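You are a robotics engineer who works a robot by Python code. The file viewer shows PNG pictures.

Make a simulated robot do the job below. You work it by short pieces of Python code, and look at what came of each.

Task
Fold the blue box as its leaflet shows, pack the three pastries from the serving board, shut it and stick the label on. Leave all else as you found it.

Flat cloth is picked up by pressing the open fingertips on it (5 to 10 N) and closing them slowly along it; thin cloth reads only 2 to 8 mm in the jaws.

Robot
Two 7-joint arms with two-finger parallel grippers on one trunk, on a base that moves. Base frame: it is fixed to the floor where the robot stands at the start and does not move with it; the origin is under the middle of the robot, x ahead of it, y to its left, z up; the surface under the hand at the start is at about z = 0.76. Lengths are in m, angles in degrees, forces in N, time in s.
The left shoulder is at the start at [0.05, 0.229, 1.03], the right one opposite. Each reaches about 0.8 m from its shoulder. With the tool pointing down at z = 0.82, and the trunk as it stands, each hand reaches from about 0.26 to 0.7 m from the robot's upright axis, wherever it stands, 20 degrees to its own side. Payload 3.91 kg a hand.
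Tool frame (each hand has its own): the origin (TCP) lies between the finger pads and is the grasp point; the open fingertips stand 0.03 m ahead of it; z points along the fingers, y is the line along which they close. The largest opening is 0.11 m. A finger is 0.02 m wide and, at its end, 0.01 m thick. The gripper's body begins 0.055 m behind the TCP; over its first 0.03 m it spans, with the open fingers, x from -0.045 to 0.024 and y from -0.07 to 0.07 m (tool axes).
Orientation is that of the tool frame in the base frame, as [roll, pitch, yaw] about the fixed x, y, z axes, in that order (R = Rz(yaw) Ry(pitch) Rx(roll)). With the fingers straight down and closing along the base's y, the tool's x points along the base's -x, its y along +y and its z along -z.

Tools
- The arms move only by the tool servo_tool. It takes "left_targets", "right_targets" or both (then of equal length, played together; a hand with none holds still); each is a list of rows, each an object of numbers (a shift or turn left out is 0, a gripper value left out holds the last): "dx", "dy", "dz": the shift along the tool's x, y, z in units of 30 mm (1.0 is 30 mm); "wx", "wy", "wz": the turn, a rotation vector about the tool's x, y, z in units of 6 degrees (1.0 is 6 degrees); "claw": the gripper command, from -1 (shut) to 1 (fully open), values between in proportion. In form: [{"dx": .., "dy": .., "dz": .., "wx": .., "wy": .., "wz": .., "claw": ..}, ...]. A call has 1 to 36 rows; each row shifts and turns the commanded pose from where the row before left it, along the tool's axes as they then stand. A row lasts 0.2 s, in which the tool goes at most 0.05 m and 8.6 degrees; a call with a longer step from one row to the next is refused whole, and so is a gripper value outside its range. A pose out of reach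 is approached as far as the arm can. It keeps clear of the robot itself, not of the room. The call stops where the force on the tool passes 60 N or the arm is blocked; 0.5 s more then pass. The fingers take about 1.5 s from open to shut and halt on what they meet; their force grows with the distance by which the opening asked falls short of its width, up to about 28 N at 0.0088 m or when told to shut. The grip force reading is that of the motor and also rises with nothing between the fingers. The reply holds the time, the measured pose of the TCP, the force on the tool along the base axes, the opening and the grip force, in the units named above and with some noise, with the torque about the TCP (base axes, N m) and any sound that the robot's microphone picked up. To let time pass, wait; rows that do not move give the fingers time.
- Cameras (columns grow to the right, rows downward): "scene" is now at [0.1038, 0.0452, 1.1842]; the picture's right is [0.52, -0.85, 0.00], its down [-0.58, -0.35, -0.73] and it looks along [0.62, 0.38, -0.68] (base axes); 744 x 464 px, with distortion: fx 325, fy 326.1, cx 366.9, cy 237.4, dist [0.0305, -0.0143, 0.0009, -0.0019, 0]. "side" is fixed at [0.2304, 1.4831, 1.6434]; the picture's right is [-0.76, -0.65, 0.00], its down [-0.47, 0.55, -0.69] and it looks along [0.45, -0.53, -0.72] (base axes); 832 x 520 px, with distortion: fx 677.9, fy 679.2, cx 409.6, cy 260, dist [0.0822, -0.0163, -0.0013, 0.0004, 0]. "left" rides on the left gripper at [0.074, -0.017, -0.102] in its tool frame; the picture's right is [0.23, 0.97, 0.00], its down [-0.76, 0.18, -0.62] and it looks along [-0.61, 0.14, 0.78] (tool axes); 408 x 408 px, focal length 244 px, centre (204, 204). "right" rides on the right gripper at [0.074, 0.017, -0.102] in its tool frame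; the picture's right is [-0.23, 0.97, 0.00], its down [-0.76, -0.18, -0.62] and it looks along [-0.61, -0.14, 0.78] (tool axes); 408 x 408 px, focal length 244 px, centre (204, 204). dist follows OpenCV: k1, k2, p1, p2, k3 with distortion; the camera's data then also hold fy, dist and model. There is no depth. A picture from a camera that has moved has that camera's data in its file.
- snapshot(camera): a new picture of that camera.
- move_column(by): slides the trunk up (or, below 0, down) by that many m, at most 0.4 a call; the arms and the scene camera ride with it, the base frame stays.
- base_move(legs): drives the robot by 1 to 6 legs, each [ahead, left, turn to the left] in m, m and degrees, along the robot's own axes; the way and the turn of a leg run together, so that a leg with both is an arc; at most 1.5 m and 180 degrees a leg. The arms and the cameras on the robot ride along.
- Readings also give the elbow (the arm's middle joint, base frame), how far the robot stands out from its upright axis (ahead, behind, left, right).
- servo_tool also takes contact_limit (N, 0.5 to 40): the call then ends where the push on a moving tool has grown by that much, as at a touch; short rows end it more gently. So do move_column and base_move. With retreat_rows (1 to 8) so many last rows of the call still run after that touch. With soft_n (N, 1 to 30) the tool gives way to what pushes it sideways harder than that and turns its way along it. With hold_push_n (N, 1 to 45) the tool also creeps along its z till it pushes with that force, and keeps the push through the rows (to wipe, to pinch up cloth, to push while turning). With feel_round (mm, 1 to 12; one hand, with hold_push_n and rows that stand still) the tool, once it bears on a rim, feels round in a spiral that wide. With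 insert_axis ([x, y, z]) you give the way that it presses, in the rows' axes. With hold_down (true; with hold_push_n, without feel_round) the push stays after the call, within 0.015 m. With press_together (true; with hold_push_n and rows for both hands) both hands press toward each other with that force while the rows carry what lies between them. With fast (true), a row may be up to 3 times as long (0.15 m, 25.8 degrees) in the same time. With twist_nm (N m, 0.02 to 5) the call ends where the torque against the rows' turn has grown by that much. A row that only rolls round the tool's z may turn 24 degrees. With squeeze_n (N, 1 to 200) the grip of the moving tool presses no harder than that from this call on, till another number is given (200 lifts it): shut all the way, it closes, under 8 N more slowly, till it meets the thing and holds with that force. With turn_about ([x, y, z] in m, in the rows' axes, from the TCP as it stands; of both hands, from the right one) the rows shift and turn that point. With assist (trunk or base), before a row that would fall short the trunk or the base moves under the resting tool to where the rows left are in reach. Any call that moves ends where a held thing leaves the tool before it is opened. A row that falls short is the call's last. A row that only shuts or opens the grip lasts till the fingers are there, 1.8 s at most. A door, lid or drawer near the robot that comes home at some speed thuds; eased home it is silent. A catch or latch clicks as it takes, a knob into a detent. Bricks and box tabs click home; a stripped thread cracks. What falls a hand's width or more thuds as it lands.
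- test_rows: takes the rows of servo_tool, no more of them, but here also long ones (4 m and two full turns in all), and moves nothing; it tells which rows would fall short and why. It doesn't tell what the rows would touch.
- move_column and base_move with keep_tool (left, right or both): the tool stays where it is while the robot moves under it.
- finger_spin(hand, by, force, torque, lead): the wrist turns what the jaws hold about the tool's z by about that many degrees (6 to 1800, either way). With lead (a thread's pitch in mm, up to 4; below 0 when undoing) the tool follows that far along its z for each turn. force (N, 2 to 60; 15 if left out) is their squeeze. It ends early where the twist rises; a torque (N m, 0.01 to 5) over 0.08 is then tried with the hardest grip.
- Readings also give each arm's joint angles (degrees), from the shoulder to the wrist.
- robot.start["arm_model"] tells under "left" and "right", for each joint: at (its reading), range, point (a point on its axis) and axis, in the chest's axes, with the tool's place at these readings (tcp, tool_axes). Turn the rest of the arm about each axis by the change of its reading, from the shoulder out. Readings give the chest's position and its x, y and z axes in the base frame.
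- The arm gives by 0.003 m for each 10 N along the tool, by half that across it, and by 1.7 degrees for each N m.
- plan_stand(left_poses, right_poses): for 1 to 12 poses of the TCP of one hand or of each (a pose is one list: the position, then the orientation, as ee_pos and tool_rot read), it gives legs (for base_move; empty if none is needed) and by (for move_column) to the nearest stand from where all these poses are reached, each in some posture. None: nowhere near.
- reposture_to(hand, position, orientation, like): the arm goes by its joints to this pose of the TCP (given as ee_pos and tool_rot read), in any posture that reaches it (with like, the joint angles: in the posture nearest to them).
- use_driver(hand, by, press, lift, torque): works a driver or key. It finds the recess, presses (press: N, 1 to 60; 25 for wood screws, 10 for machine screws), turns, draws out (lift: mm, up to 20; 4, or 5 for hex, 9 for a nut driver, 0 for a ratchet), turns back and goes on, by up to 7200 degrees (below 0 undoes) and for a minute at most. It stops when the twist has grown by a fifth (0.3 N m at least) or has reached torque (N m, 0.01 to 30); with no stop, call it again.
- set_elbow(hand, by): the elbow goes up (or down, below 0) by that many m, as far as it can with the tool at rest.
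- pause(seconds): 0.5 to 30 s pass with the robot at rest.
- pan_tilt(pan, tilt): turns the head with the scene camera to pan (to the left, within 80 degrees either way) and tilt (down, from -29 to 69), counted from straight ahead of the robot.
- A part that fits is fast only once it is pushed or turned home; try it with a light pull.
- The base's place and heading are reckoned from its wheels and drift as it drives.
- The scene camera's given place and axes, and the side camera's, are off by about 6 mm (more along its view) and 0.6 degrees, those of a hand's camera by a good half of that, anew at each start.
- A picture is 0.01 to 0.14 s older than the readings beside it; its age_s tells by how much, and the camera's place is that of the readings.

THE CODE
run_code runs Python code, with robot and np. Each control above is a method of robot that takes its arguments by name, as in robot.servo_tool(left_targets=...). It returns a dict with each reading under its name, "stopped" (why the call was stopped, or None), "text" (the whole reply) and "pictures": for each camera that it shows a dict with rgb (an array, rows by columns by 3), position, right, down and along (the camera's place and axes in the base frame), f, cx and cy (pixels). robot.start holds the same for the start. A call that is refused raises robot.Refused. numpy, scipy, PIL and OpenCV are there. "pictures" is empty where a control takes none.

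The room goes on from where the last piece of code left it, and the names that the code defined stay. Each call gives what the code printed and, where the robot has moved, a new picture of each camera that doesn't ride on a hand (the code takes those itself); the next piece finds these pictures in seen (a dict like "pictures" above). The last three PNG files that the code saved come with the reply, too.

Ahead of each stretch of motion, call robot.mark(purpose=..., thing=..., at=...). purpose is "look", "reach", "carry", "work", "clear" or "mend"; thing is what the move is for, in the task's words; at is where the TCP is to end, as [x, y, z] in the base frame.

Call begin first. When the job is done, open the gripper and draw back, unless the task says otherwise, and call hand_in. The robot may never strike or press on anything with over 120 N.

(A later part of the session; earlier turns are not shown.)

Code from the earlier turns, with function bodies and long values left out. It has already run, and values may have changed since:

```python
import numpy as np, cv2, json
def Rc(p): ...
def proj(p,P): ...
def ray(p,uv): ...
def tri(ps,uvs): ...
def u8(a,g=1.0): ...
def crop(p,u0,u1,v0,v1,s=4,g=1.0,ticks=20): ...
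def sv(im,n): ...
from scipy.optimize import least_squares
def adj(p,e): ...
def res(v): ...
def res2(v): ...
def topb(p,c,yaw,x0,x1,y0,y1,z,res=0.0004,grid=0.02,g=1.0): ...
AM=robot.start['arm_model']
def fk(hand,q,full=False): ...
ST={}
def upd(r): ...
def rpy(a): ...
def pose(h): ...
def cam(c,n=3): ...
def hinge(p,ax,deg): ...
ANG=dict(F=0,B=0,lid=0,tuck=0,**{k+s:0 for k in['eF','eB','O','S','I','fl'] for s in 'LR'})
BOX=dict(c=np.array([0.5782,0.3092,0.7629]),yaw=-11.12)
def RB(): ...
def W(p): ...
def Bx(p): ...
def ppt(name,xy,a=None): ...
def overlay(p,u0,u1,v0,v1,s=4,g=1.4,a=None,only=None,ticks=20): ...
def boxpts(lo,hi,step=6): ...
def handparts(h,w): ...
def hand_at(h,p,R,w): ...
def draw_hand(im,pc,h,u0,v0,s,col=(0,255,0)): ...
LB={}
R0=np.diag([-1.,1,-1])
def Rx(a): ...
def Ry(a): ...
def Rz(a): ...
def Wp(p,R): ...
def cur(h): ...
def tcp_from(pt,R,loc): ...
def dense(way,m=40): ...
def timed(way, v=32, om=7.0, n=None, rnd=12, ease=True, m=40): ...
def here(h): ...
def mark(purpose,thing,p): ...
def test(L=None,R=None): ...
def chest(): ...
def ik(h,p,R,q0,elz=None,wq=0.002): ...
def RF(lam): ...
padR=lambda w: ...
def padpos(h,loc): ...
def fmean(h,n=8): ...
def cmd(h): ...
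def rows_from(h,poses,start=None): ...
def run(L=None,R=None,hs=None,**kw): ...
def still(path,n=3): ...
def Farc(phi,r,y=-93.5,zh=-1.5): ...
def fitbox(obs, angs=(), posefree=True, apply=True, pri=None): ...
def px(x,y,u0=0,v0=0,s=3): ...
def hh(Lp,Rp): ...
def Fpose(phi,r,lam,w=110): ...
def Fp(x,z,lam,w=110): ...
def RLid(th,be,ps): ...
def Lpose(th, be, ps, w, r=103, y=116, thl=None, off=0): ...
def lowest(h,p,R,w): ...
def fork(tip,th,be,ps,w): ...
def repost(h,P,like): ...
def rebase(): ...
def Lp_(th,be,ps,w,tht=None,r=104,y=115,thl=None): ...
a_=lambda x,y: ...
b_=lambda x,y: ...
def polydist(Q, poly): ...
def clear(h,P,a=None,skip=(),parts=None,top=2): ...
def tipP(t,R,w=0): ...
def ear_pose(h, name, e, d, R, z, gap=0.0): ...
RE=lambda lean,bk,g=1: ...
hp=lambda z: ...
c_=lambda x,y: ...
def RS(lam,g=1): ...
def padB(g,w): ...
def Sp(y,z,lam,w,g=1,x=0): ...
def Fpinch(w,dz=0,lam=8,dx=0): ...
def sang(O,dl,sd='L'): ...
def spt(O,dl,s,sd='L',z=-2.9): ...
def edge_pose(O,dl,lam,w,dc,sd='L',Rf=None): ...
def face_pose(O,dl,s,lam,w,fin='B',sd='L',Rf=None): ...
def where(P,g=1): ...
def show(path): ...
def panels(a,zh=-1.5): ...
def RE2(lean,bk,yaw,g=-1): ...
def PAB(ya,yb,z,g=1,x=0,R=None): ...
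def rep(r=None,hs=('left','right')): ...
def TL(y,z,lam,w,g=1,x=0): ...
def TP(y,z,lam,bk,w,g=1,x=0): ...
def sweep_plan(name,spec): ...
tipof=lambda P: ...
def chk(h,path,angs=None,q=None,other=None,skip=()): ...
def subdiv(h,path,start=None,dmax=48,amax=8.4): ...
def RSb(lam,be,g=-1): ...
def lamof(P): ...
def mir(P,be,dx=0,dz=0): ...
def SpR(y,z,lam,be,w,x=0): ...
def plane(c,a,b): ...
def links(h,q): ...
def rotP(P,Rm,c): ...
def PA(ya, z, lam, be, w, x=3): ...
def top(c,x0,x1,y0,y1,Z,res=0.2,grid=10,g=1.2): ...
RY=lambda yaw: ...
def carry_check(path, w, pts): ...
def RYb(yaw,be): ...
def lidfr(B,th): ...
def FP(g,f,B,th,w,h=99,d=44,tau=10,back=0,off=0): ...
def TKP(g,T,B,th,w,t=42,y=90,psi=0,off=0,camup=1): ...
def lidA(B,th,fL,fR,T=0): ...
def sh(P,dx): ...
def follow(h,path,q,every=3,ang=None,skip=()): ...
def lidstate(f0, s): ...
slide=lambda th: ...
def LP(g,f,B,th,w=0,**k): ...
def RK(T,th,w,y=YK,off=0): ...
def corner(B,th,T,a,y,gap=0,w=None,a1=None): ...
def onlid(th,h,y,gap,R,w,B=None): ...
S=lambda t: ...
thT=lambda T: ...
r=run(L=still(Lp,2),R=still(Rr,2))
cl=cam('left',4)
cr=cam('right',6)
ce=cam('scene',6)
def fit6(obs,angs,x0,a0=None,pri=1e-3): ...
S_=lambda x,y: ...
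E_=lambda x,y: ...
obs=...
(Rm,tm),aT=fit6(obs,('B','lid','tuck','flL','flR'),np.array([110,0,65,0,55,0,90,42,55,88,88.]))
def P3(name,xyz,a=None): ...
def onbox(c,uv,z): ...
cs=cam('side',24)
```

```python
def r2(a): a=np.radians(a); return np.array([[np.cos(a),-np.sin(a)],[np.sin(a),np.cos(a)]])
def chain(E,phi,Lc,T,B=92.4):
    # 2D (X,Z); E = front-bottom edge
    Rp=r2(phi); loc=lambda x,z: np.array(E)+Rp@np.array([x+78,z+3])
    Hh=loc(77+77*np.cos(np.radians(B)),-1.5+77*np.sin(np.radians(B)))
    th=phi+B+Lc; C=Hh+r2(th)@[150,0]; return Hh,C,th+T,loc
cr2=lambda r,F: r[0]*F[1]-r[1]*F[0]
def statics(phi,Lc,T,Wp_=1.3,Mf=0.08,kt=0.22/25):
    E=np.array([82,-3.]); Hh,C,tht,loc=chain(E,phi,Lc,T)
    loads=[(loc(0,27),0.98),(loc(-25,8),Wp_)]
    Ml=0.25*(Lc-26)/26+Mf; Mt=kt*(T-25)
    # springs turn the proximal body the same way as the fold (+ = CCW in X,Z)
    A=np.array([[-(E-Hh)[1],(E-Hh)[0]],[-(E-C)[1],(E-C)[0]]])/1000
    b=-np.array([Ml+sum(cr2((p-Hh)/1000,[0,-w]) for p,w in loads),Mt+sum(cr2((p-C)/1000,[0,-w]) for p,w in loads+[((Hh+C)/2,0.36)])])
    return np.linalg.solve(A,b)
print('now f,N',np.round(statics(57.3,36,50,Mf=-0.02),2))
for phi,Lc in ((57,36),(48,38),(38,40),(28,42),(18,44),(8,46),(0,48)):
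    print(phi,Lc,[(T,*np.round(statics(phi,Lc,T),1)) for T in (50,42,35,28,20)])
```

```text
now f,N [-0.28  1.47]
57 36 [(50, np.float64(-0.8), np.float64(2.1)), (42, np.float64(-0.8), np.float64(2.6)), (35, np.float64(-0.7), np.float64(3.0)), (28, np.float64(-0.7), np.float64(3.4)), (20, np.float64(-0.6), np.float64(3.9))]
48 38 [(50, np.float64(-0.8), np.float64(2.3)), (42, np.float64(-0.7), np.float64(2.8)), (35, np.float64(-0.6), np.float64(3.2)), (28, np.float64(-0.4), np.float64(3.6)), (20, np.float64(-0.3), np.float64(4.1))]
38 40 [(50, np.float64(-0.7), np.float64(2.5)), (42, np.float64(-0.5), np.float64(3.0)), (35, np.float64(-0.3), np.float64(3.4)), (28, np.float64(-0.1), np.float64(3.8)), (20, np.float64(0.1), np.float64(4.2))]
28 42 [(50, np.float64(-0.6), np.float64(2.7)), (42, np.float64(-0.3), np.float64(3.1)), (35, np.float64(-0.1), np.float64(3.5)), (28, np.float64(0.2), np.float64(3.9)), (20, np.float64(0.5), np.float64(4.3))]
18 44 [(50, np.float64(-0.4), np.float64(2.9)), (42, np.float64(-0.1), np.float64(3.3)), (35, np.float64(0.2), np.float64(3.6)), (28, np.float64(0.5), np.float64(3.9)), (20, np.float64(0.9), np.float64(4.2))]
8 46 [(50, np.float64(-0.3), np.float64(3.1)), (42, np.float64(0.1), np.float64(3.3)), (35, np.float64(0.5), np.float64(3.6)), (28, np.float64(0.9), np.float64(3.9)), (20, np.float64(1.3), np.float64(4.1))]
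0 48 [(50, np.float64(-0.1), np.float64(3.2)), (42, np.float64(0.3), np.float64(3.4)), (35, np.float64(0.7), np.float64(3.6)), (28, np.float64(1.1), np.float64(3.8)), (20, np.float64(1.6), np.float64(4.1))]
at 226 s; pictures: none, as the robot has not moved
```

```python
from PIL import Image
cS=cam('scene'); cD=cam('side'); cR=cam('right'); cL=cam('left')
Image.fromarray(cS['rgb'].astype(np.uint8)).resize((1488,928),Image.LANCZOS).save('a.png')
Image.fromarray(cD['rgb'].astype(np.uint8)).resize((1664,1040),Image.LANCZOS).save('b.png')
Image.fromarray(np.hstack([cL['rgb'],cR['rgb']]).astype(np.uint8)).resize((1632,816),Image.LANCZOS).save('c.png')
rep()
print(BOX,ANG,aT,Rm,tm)
```

```text
left: tcp [-21.   25.3 192.5] rot [  0.   12.3 179.7] w 0.2 g 20.5 F [-0.2 -0.1 -0.4] T [-0.03  0.01  0.01] q [118.2, 12.3, -107.8, 84.5, -73.0, 78.4, 71.1] elb [-183.  298.  408.]
right: tcp [ -73.2 -116.3  117.7] rot [ -89.    60.2 -179.4] w 1.9 g 28.1 F [ 0.9 -1.1  0.5] T [-0.21  0.29  0.  ] q [57.0, 55.4, -71.0, 91.8, -14.1, 58.9, -69.5] elb [-336. -439.  170.]
t 226.0 chest z 1.0295
{'c': array([0.6311, 0.2909, 0.7624]), 'yaw': np.float64(-7.222263443679979)} {'F': np.float64(86.89898593895934), 'B': np.float64(91.90728840555671), 'lid': np.float64(55.09271159444329), 'tuck': 94, 'eFL': 90, 'eFR': 90, 'eBL': 90, 'eBR': 90, 'OL': np.float64(89.15183275256841), 'OR': np.float64(88.96654334224553), 'SL': 90, 'SR': 90, 'IL': 91.2, 'IR': 91.2, 'flL': 88, 'flR': 88} {'F': np.float64(86.89898593895934), 'B': np.float64(92.35310034199931), 'lid': np.float64(35.854138220434436), 'tuck': np.float64(50.139043134003266), 'eFL': 90, 'eFR': 90, 'eBL': 90, 'eBR': 90, 'OL': np.float64(89.15183275256841), 'OR': np.float64(88.96654334224553), 'SL': 90, 'SR': 90, 'IL': 91.2, 'IR': 91.2, 'flL': np.float64(87.9444165659824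), 'flR': np.float64(89.938284978349)} [[ 0.5404  0.0015 -0.8414]
 [ 0.0145  0.9998  0.0111]
 [ 0.8413 -0.0182  0.5403]] [121.909   -0.4991  65.47  ]
at 226 s; pictures: a.png, b.png, c.png
```

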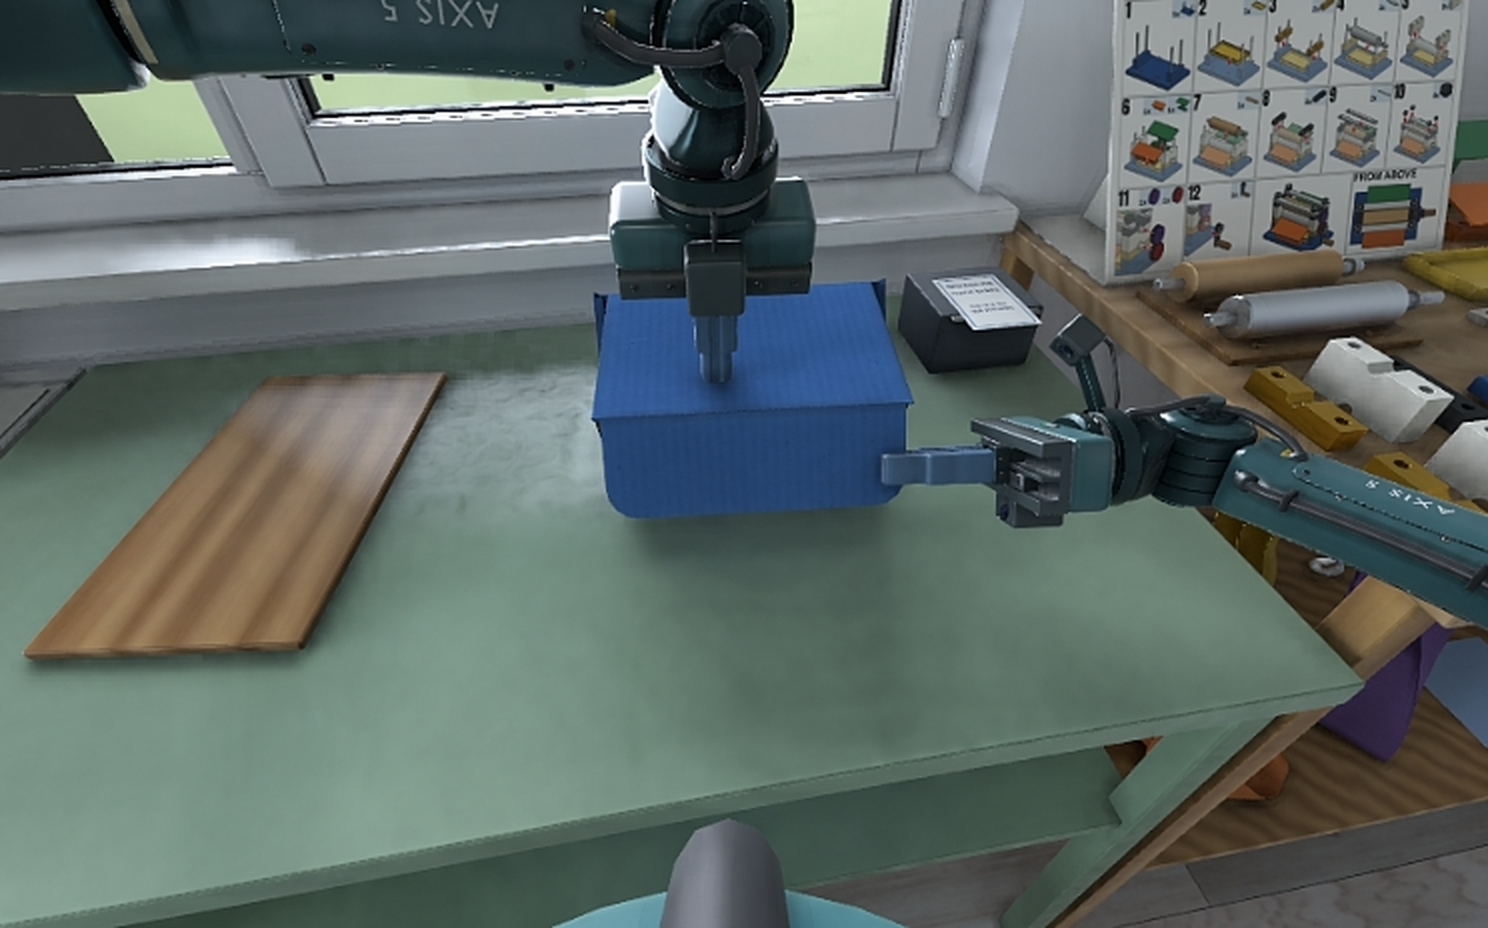

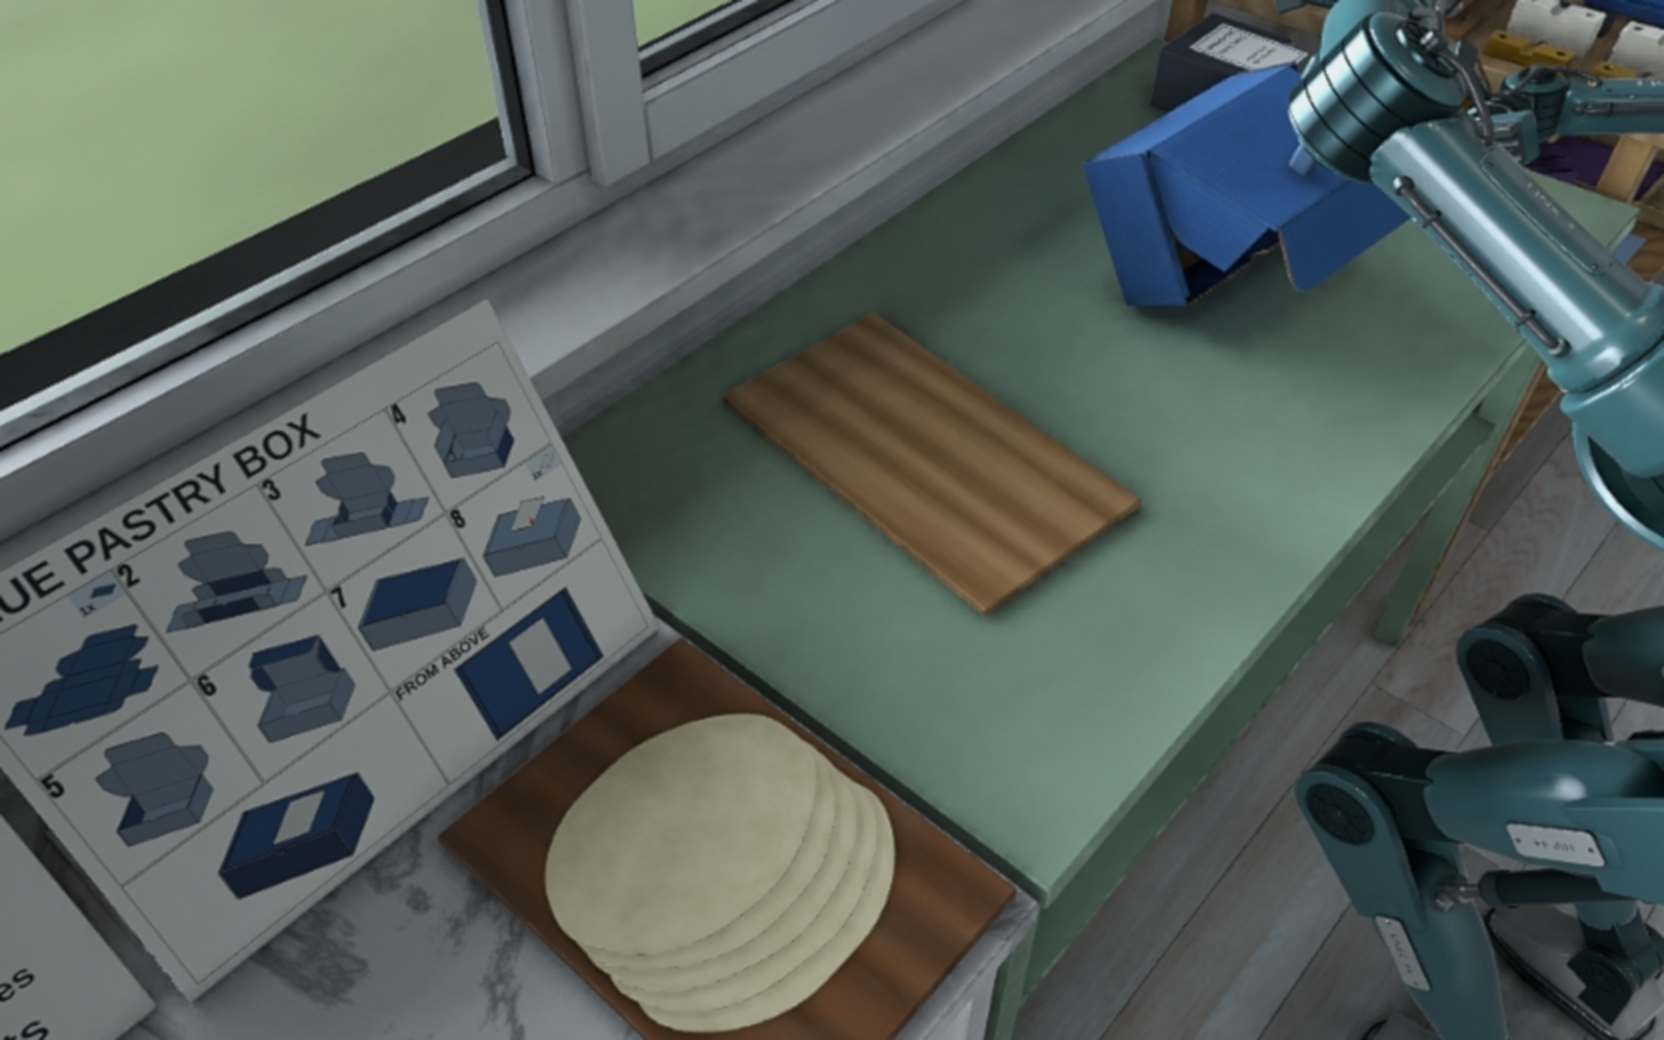

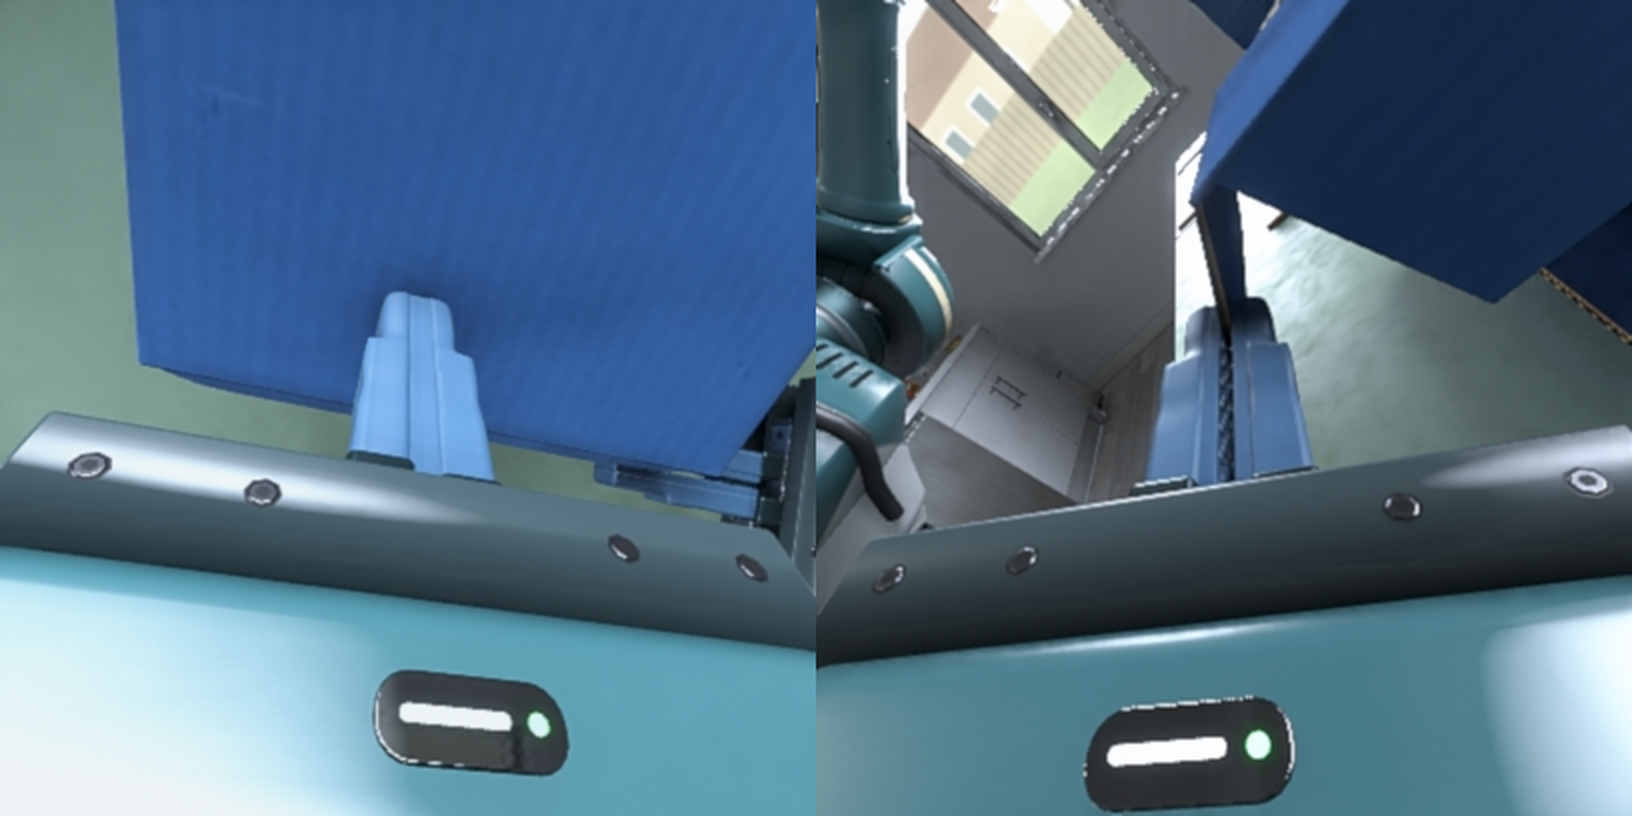

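```python
print(R0)
for Lc,T in((36,35),(40,35),(44,38),(48,38)):
    a=lidA(92.4,92.4+Lc,88,88,T)
    for be in (35,45,55):
        for tip in((-45,117,58),(-40,117,60),(-35,117,58),(-50,117,64)):
            for yaw in (180,):
                R=Ry(-be)@Rz(yaw)@R0
                P=tipP(tip,R,26)
                print(Lc,T,be,tip,yaw,clear('left',P,a,skip=('OL','IL','SL','eFL','eBL'),top=3))
```

```text
[[-1.  0.  0.]
 [ 0.  1.  0.]
 [ 0.  0. -1.]]
36 35 35 (-45, 117, 58) 180 [(9.0, 'F', 'fp'), (15.4, 'F', 'fm'), (16.1, 'tuck', 'cam')]
36 35 35 (-40, 117, 60) 180 [(14.1, 'F', 'fp'), (16.4, 'tuck', 'wrist'), (16.6, 'tuck', 'cam')]
36 35 35 (-35, 117, 58) 180 [(13.8, 'tuck', 'wrist'), (16.3, 'tuck', 'cam'), (16.7, 'flL', 'fp')]
36 35 35 (-50, 117, 64) 180 [(8.1, 'F', 'fp'), (14.9, 'F', 'fm'), (18.3, 'tuck', 'cam')]
36 35 45 (-45, 117, 58) 180 [(2.6, 'F', 'fp'), (12.8, 'F', 'fm'), (20.4, 'tuck', 'cam')]
36 35 45 (-40, 117, 60) 180 [(7.8, 'F', 'fp'), (14.7, 'F', 'fm'), (19.5, 'tuck', 'cam')]
36 35 45 (-35, 117, 58) 180 [(9.8, 'F', 'fp'), (15.9, 'F', 'fm'), (18.6, 'tuck', 'cam')]
36 35 45 (-50, 117, 64) 180 [(3.8, 'F', 'fp'), (13.1, 'F', 'fm'), (21.7, 'tuck', 'cam')]
36 35 55 (-45, 117, 58) 180 [(0.0, 'F', 'fp'), (12.5, 'F', 'fm'), (28.4, 'flL', 'fp')]
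36 35 55 (-40, 117, 60) 180 [(0.7, 'F', 'fp'), (12.5, 'F', 'fm'), (23.7, 'flL', 'fp')]
36 35 55 (-35, 117, 58) 180 [(1.8, 'F', 'fp'), (12.6, 'F', 'fm'), (22.4, 'flL', 'fp')]
36 35 55 (-50, 117, 64) 180 [(0.0, 'F', 'fp'), (12.5, 'F', 'fm'), (28.4, 'flL', 'fp')]
40 35 35 (-45, 117, 58) 180 [(8.5, 'tuck', 'wrist'), (9.0, 'F', 'fp'), (15.4, 'F', 'fm')]
40 35 35 (-40, 117, 60) 180 [(3.4, 'tuck', 'wrist'), (12.5, 'flL', 'fp'), (14.1, 'F', 'fp')]
40 35 35 (-35, 117, 58) 180 [(2.0, 'tuck', 'wrist'), (10.2, 'flL', 'fp'), (17.0, 'F', 'fp')]
40 35 35 (-50, 117, 64) 180 [(8.1, 'F', 'fp'), (8.8, 'tuck', 'wrist'), (14.9, 'F', 'fm')]
40 35 45 (-45, 117, 58) 180 [(2.6, 'F', 'fp'), (12.8, 'F', 'fm'), (20.1, 'tuck', 'cam')]
40 35 45 (-40, 117, 60) 180 [(7.8, 'F', 'fp'), (14.7, 'F', 'fm'), (18.8, 'flL', 'fp')]
40 35 45 (-35, 117, 58) 180 [(9.8, 'F', 'fp'), (15.9, 'F', 'fm'), (16.8, 'flL', 'fp')]
40 35 45 (-50, 117, 64) 180 [(3.8, 'F', 'fp'), (13.1, 'F', 'fm'), (23.2, 'flL', 'fp')]
40 35 55 (-45, 117, 58) 180 [(0.0, 'F', 'fp'), (12.5, 'F', 'fm'), (23.7, 'flL', 'fp')]
40 35 55 (-40, 117, 60) 180 [(0.7, 'F', 'fp'), (12.5, 'F', 'fm'), (19.0, 'flL', 'fp')]
40 35 55 (-35, 117, 58) 180 [(1.8, 'F', 'fp'), (12.6, 'F', 'fm'), (17.1, 'flL', 'fp')]
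40 35 55 (-50, 117, 64) 180 [(0.0, 'F', 'fp'), (12.5, 'F', 'fm'), (23.4, 'flL', 'fp')]
44 38 35 (-45, 117, 58) 180 [(0.0, 'tuck', 'wrist'), (5.6, 'tuck', 'body'), (9.0, 'F', 'fp')]
44 38 35 (-40, 117, 60) 180 [(0.7, 'tuck', 'wrist'), (3.1, 'tuck', 'body'), (7.8, 'flL', 'fp')]
44 38 35 (-35, 117, 58) 180 [(0.0, 'tuck', 'wrist'), (4.6, 'tuck', 'body'), (7.0, 'flL', 'fp')]
44 38 35 (-50, 117, 64) 180 [(0.3, 'tuck', 'body'), (4.1, 'tuck', 'wrist'), (8.1, 'F', 'fp')]
44 38 45 (-45, 117, 58) 180 [(2.6, 'F', 'fp'), (12.8, 'F', 'fm'), (16.2, 'tuck', 'wrist')]
44 38 45 (-40, 117, 60) 180 [(7.8, 'F', 'fp'), (11.2, 'tuck', 'wrist'), (13.4, 'flL', 'fp')]
44 38 45 (-35, 117, 58) 180 [(8.3, 'tuck', 'wrist'), (9.8, 'F', 'fp'), (11.7, 'flL', 'fp')]
44 38 45 (-50, 117, 64) 180 [(3.8, 'F', 'fp'), (13.1, 'F', 'fm'), (17.2, 'flL', 'fp')]
44 38 55 (-45, 117, 58) 180 [(0.0, 'F', 'fp'), (12.5, 'F', 'fm'), (19.0, 'flL', 'fp')]
44 38 55 (-40, 117, 60) 180 [(0.7, 'F', 'fp'), (12.5, 'F', 'fm'), (14.5, 'flL', 'fp')]
44 38 55 (-35, 117, 58) 180 [(1.8, 'F', 'fp'), (12.6, 'F', 'fm'), (12.8, 'flL', 'fp')]
44 38 55 (-50, 117, 64) 180 [(0.0, 'F', 'fp'), (12.5, 'F', 'fm'), (18.1, 'flL', 'fp')]
48 38 35 (-45, 117, 58) 180 [(0.0, 'tuck', 'body'), (2.2, 'tuck', 'wrist'), (7.1, 'flL', 'fp')]
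48 38 35 (-40, 117, 60) 180 [(0.3, 'tuck', 'body'), (2.2, 'tuck', 'wrist'), (6.8, 'flL', 'fp')]
48 38 35 (-35, 117, 58) 180 [(0.0, 'tuck', 'body'), (0.3, 'tuck', 'wrist'), (6.7, 'flL', 'fp')]
48 38 35 (-50, 117, 64) 180 [(0.0, 'tuck', 'body'), (7.4, 'flL', 'fp'), (8.1, 'F', 'fp')]
48 38 45 (-45, 117, 58) 180 [(2.6, 'F', 'fp'), (9.3, 'tuck', 'wrist'), (9.4, 'tuck', 'body')]
48 38 45 (-40, 117, 60) 180 [(4.1, 'tuck', 'body'), (5.0, 'tuck', 'wrist'), (7.8, 'F', 'fp')]
48 38 45 (-35, 117, 58) 180 [(0.2, 'tuck', 'wrist'), (4.7, 'tuck', 'body'), (7.1, 'flL', 'fp')]
48 38 45 (-50, 117, 64) 180 [(3.8, 'F', 'fp'), (8.8, 'tuck', 'body'), (10.4, 'flL', 'fp')]
48 38 55 (-45, 117, 58) 180 [(0.0, 'F', 'fp'), (12.5, 'F', 'fm'), (14.0, 'flL', 'fp')]
48 38 55 (-40, 117, 60) 180 [(0.7, 'F', 'fp'), (10.2, 'flL', 'fp'), (12.5, 'F', 'fm')]
48 38 55 (-35, 117, 58) 180 [(1.8, 'F', 'fp'), (9.0, 'flL', 'fp'), (12.6, 'F', 'fm')]
48 38 55 (-50, 117, 64) 180 [(0.0, 'F', 'fp'), (12.5, 'F', 'fm'), (12.8, 'flL', 'fp')]
at 226 s; pictures: none, as the robot has not moved
```

```python
E0=np.array([82,-3.])
for Lc1,T1 in((40,40),(40,35),(40,30)):
    print('Lc',Lc1,'T',T1,[ (round(ph),np.round(statics(ph,36+(Lc1-36)*s,50+(T1-50)*min(1,s*1.0)),2).tolist()) for s in np.linspace(0,1,6) for ph in [57.3*(1-s)]])
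pc,Rc_=cmd('right')
def handchain(E,phi,Lc,T,B=92.4):
    Hh,C,tht,loc=chain(E,phi,Lc,T,B); return C+r2(tht)@[44,0],tht
g0,th0=handchain(E0,57.3,35.9,50.1)
print(g0,th0,pc,cur('right')[0])
def RP(E,phi,Lc,T,B=92.4,w=None):
    g,th=handchain(E,phi,Lc,T,B); d=g-g0
    return (pc+np.array([d[0],0,d[1]]),Ry(-(th-th0))@Rc_,w)
print(np.round(Ry(-10)@np.array([1,0,0]),3))
q=ST['right_joint angles']
for s in np.linspace(0,1,11):
    P=RP(E0,57.3*(1-s),35.9+4.1*s,50.1-15*s); q,e,el=ik('right',P[0],P[1],q); print(round(s,1),np.round(P[0]),np.round(P[1][:,0],2),q,e,el)
qR1=q
print(AM['right']['range'])
```

```text
Lc 40 T 40 [(57, [-0.81, 2.09]), (46, [-0.66, 2.39]), (34, [-0.45, 2.63]), (23, [-0.2, 2.8]), (11, [0.07, 2.89]), (0, [0.34, 2.91])]
Lc 40 T 35 [(57, [-0.81, 2.09]), (46, [-0.65, 2.45]), (34, [-0.39, 2.74]), (23, [-0.08, 2.94]), (11, [0.26, 3.04]), (0, [0.61, 3.05])]
Lc 40 T 30 [(57, [-0.81, 2.09]), (46, [-0.63, 2.51]), (34, [-0.34, 2.84]), (23, [0.03, 3.07]), (11, [0.45, 3.19]), (0, [0.87, 3.19])]
[-76.0857 116.1074] 235.7 [ -74.1949 -114.8     119.2699] [ -73.2377 -116.3088  117.7   ]
[0.985 0.    0.174]
0.0 [ -74. -115.  119.] [ 0.48 -0.    0.87] [ 56.8  55.1 -70.7  91.9 -13.9  59.  -70.2] 0.0 [-337. -443.  167.]
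0.1 [ -62. -115.  134.] [ 0.59 -0.    0.81] [ 60.2  54.1 -72.1  90.  -13.1  59.6 -61.9] 0.0 [-328. -440.  175.]
0.2 [ -49. -115.  147.] [ 0.68 -0.    0.74] [ 63.6  52.7 -73.5  87.5 -12.3  60.5 -53.8] 0.0 [-317. -435.  182.]
0.3 [ -34. -115.  160.] [ 0.76 -0.    0.65] [ 66.8  51.  -75.   84.3 -11.5  61.7 -45.9] 0.0 [-306. -430.  189.]
0.4 [ -18. -115.  170.] [ 0.83 -0.    0.56] [ 69.8  48.8 -76.5  80.3 -10.6  63.3 -38.3] 0.0 [-294. -422.  196.]
0.5 [  -1. -115.  179.] [ 0.89 -0.    0.45] [ 72.6  46.3 -78.   75.7  -9.7  65.1 -31. ] 0.0 [-281. -413.  203.]
0.6 [  16. -115.  187.] [ 0.94 -0.    0.34] [ 75.1  43.3 -79.5  70.2  -8.7  67.4 -23.9] 0.0 [-268. -402.  209.]
0.7 [  34. -115.  193.] [ 0.97 -0.    0.23] [ 77.2  39.9 -81.   63.9  -7.8  70.2 -17.1] 0.0 [-254. -388.  215.]
0.8 [  53. -115.  196.] [ 0.99 -0.    0.11] [ 79.1  36.  -82.4  56.4  -6.8  73.5 -10.5] 0.0 [-239. -371.  220.]
0.9 [  72. -115.  199.] [ 1.   -0.   -0.01] [ 80.6  31.2 -83.7  47.3  -5.9  77.7  -4.1] 0.0 [-224. -349.  224.]
1.0 [  92. -115.  199.] [ 0.99 -0.   -0.13] [ 81.8  24.9 -84.7  35.2  -5.2  83.4   2.1] 0.0 [-207. -320.  227.]
[[-66.0, 170.0], [-23.0, 147.0], [-147.0, 147.0], [2.0, 144.0], [-164.0, 164.0], [-115.0, 115.0], [-172.0, 172.0]]
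at 226 s; pictures: none, as the robot has not moved
```

```python
def boxT(E,phi,edge=-78):
    Rm_=Ry(-phi); return Rm_,np.array([E[0],0,E[1]])-Rm_@np.array([edge,0,-3.])
def toloc(P,Rt): return (Rt[0].T@(P[0]-Rt[1]),Rt[0].T@P[1],P[2] if P[2] is not None else 0)
def toglob(P,Rt): return (Rt[0]@P[0]+Rt[1],Rt[0]@P[1],P[2])
N=20; lead=2
u=np.clip((np.arange(1,N+1)-lead)/(N-lead),0,1); S=u*u*(3-2*u)
stA=[(57.3*(1-s),35.9+4.1*s,50.1-12*s) for s in S]
Rp=[RP(E0,*x) for x in stA]
RLg=Ry(-45)@Rz(180)@R0
Lc0=cmd('left')
way=[(Lc0[0],Lc0[1],0),tipP((-25,55,205),Ry(-16)@Rz(180)@R0,0),tipP((-25,165,205),Ry(-28)@Rz(180)@R0,10),tipP((5,165,150),Ry(-42)@Rz(180)@R0,24),tipP((62,122,119),RLg,26)]
Lp=timed(way,v=26,om=6,n=N,rnd=25)
print(len(Lp))
q=ST['left_joint angles']
for i,(P,x) in enumerate(zip(Lp,stA)):
    q,e,el=ik('left',P[0],P[1],q); Rt=boxT(E0,x[0]); a=lidA(92.4,92.4+x[1],88,88,x[2])
    print(i,np.round(x),np.round(tipof(P)),round(P[2]),clear('left',toloc(P,Rt),a),np.round(q),e,el,hh(P,(Rp[i][0],Rp[i][1],2))[0])
```

```text
20
0 [57. 36. 50.] [-16.  29. 168.] 0 [(9.7, 'lid', 'fm'), (9.7, 'lid', 'fp')] [ 119.   13. -108.   85.  -73.   79.   71.] 0.0 [-185.  303.  410.] 117.7
1 [57. 36. 50.] [-19.  37. 179.] 0 [(20.9, 'lid', 'fm'), (20.9, 'lid', 'fp')] [ 121.   15. -107.   87.  -73.   79.   72.] 0.0 [-190.  312.  417.] 128.2
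2 [57. 36. 50.] [-22.  47. 191.] 0 [(32.1, 'lid', 'fm'), (32.1, 'lid', 'fp')] [ 122.   17. -107.   90.  -73.   80.   72.] 0.0 [-196.  323.  424.] 140.4
3 [55. 36. 50.] [-24.  59. 200.] 0 [(38.0, 'lid', 'fm'), (38.0, 'lid', 'fp')] [ 124.   19. -107.   92.  -74.   80.   72.] 0.0 [-201.  335.  428.] 151.2
4 [53. 36. 49.] [-25.  73. 204.] 2 [(38.4, 'lid', 'fm'), (38.4, 'lid', 'fp')] [ 125.   22. -108.   96.  -75.   79.   73.] 0.0 [-208.  350.  431.] 160.9
5 [50. 36. 49.] [-25.  89. 205.] 3 [(33.7, 'lid', 'fm'), (33.7, 'lid', 'fp')] [ 126.   25. -108.   99.  -77.   78.   74.] 0.0 [-214.  366.  432.] 171.4
6 [46. 37. 48.] [-25. 105. 205.] 5 [(30.5, 'lid', 'fm'), (30.5, 'lid', 'fp')] [ 127.   28. -109.  102.  -79.   77.   74.] 0.0 [-221.  382.  431.] 178.3
7 [42. 37. 47.] [-25. 121. 205.] 6 [(29.8, 'lid', 'fp'), (29.8, 'tuck', 'fp')] [ 128.   31. -110.  106.  -81.   76.   74.] 0.0 [-228.  398.  430.] 187.2
8 [38. 37. 46.] [-25. 138. 205.] 8 [(35.6, 'lid', 'fp'), (37.1, 'tuck', 'fp')] [ 129.   34. -111.  108.  -84.   76.   75.] 0.0 [-236.  413.  428.] 198.8
9 [33. 38. 45.] [-24. 151. 203.] 9 [(45.9, 'tuck', 'fp'), (48.9, 'lid', 'fp')] [ 129.   37. -112.  111.  -86.   75.   75.] 0.0 [-242.  426.  424.] 208.6
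10 [29. 38. 44.] [-20. 160. 196.] 11 [(48.5, 'tuck', 'fp'), (60.8, 'lid', 'fp')] [ 129.   39. -113.  114.  -90.   74.   76.] 0.0 [-246.  435.  420.] 213.6
11 [24. 38. 43.] [-15. 165. 186.] 15 [(46.4, 'tuck', 'fp'), (69.8, 'lid', 'fp')] [ 128.   40. -114.  116.  -96.   71.   80.] 0.0 [-246.  440.  415.] 212.9
12 [19. 39. 42.] [ -7. 165. 172.] 18 [(45.8, 'tuck', 'fp'), (73.0, 'tuck', 'fm')] [ 127.   40. -116.  118. -103.   69.   84.] 0.0 [-242.  440.  408.] 209.2
13 [15. 39. 41.] [  2. 163. 160.] 22 [(48.9, 'tuck', 'fp'), (77.2, 'tuck', 'fm')] [ 125.   40. -118.  120. -110.   68.   88.] 0.0 [-236.  438.  402.] 206.3
14 [11. 39. 40.] [ 12. 159. 149.] 24 [(49.6, 'tuck', 'fp'), (68.6, 'tuck', 'body')] [ 123.   38. -118.  119. -116.   67.   91.] 0.0 [-229.  432.  396.] 202.4
15 [ 7. 39. 40.] [ 22. 152. 141.] 25 [(50.7, 'tuck', 'fp'), (63.2, 'tuck', 'body')] [ 121.   36. -119.  117. -118.   66.   92.] 0.0 [-220.  423.  392.] 195.9
16 [ 4. 40. 39.] [ 34. 143. 134.] 25 [(50.0, 'tuck', 'fp'), (58.3, 'tuck', 'body')] [ 119.   34. -119.  114. -119.   66.   93.] 0.0 [-211.  412.  388.] 187.0
17 [ 2. 40. 39.] [ 46. 134. 128.] 25 [(49.3, 'tuck', 'fp'), (49.8, 'flL', 'fp')] [ 118.   32. -119.  112. -120.   65.   94.] 0.0 [-203.  401.  384.] 177.3
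18 [ 1. 40. 38.] [ 57. 126. 122.] 26 [(41.6, 'flL', 'fp'), (47.9, 'tuck', 'body')] [ 116.   30. -119.  109. -121.   64.   94.] 0.0 [-197.  391.  380.] 168.2
19 [ 0. 40. 38.] [ 62. 122. 119.] 26 [(36.7, 'flL', 'fp'), (42.5, 'flL', 'fm')] [ 115.   29. -119.  108. -122.   64.   94.] 0.0 [-193.  386.  378.] 163.1
at 226 s; pictures: none, as the robot has not moved
```

```python
way=[(Lc0[0],Lc0[1],0),tipP((-22,65,195),Ry(-17)@Rz(180)@R0,0),tipP((-18,150,190),Ry(-30)@Rz(180)@R0,12),tipP((20,145,140),Ry(-42)@Rz(180)@R0,24),tipP((62,122,119),RLg,26)]
Lp=timed(way,v=26,om=6,n=N,rnd=25)
print([clear('left',toloc(P,boxT(E0,x[0])),lidA(92.4,92.4+x[1],88,88,x[2]),top=1)[0][0] for P,x in zip(Lp,stA)])
mark('mend','blue box',Rp[-1][0])
r=run(L=still(Lp,2),R=still(Rp,2))
cS=cam('scene'); cD=cam('side'); cR=cam('right'); cL=cam('left')
sv(crop(cS,240,520,40,280,5,1.3),'a.png'); sv(crop(cD,500,760,0,200,5,1.6),'b.png')
Image.fromarray(np.hstack([cL['rgb'],cR['rgb']]).astype(np.uint8)).resize((1632,816),Image.LANCZOS).save('c.png')
```

```text
[7.6, 14.7, 22.1, 25.8, 25.8, 21.8, 17.6, 15.9, 18.6, 23.9, 26.2, 26.9, 29.0, 32.0, 37.2, 43.0, 47.0, 48.1, 41.0, 36.7]
left meas-cmd [ 0.1  0.1 -0.6]
right meas-cmd [ 1.6 -1.6 -1.3]
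stopped: None
left: tcp [ 40.9 122.1 139.6] rot [   0.2   45.2 -179.8] w 25.0 g 0.1 F [-0.  -0.4  0.1] T [ 0.02  0.   -0.01] q [116.5, 28.1, -120.9, 107.3, -121.4, 62.3, 95.3] elb [-198.  383.  383.]
right: tcp [  92.7 -116.4  195.3] rot [-90.1  -4.3 179.8] w 2.2 g 28.0 F [-0.1  0.1  0.3] T [-0.05  0.13 -0.03] q [81.1, 24.4, -83.7, 33.6, -6.1, 84.3, -0.9] elb [-209. -316.  226.]
t 230.5 chest z 1.0295
at 231 s; pictures: scene, side, a.png, b.png, c.png
```

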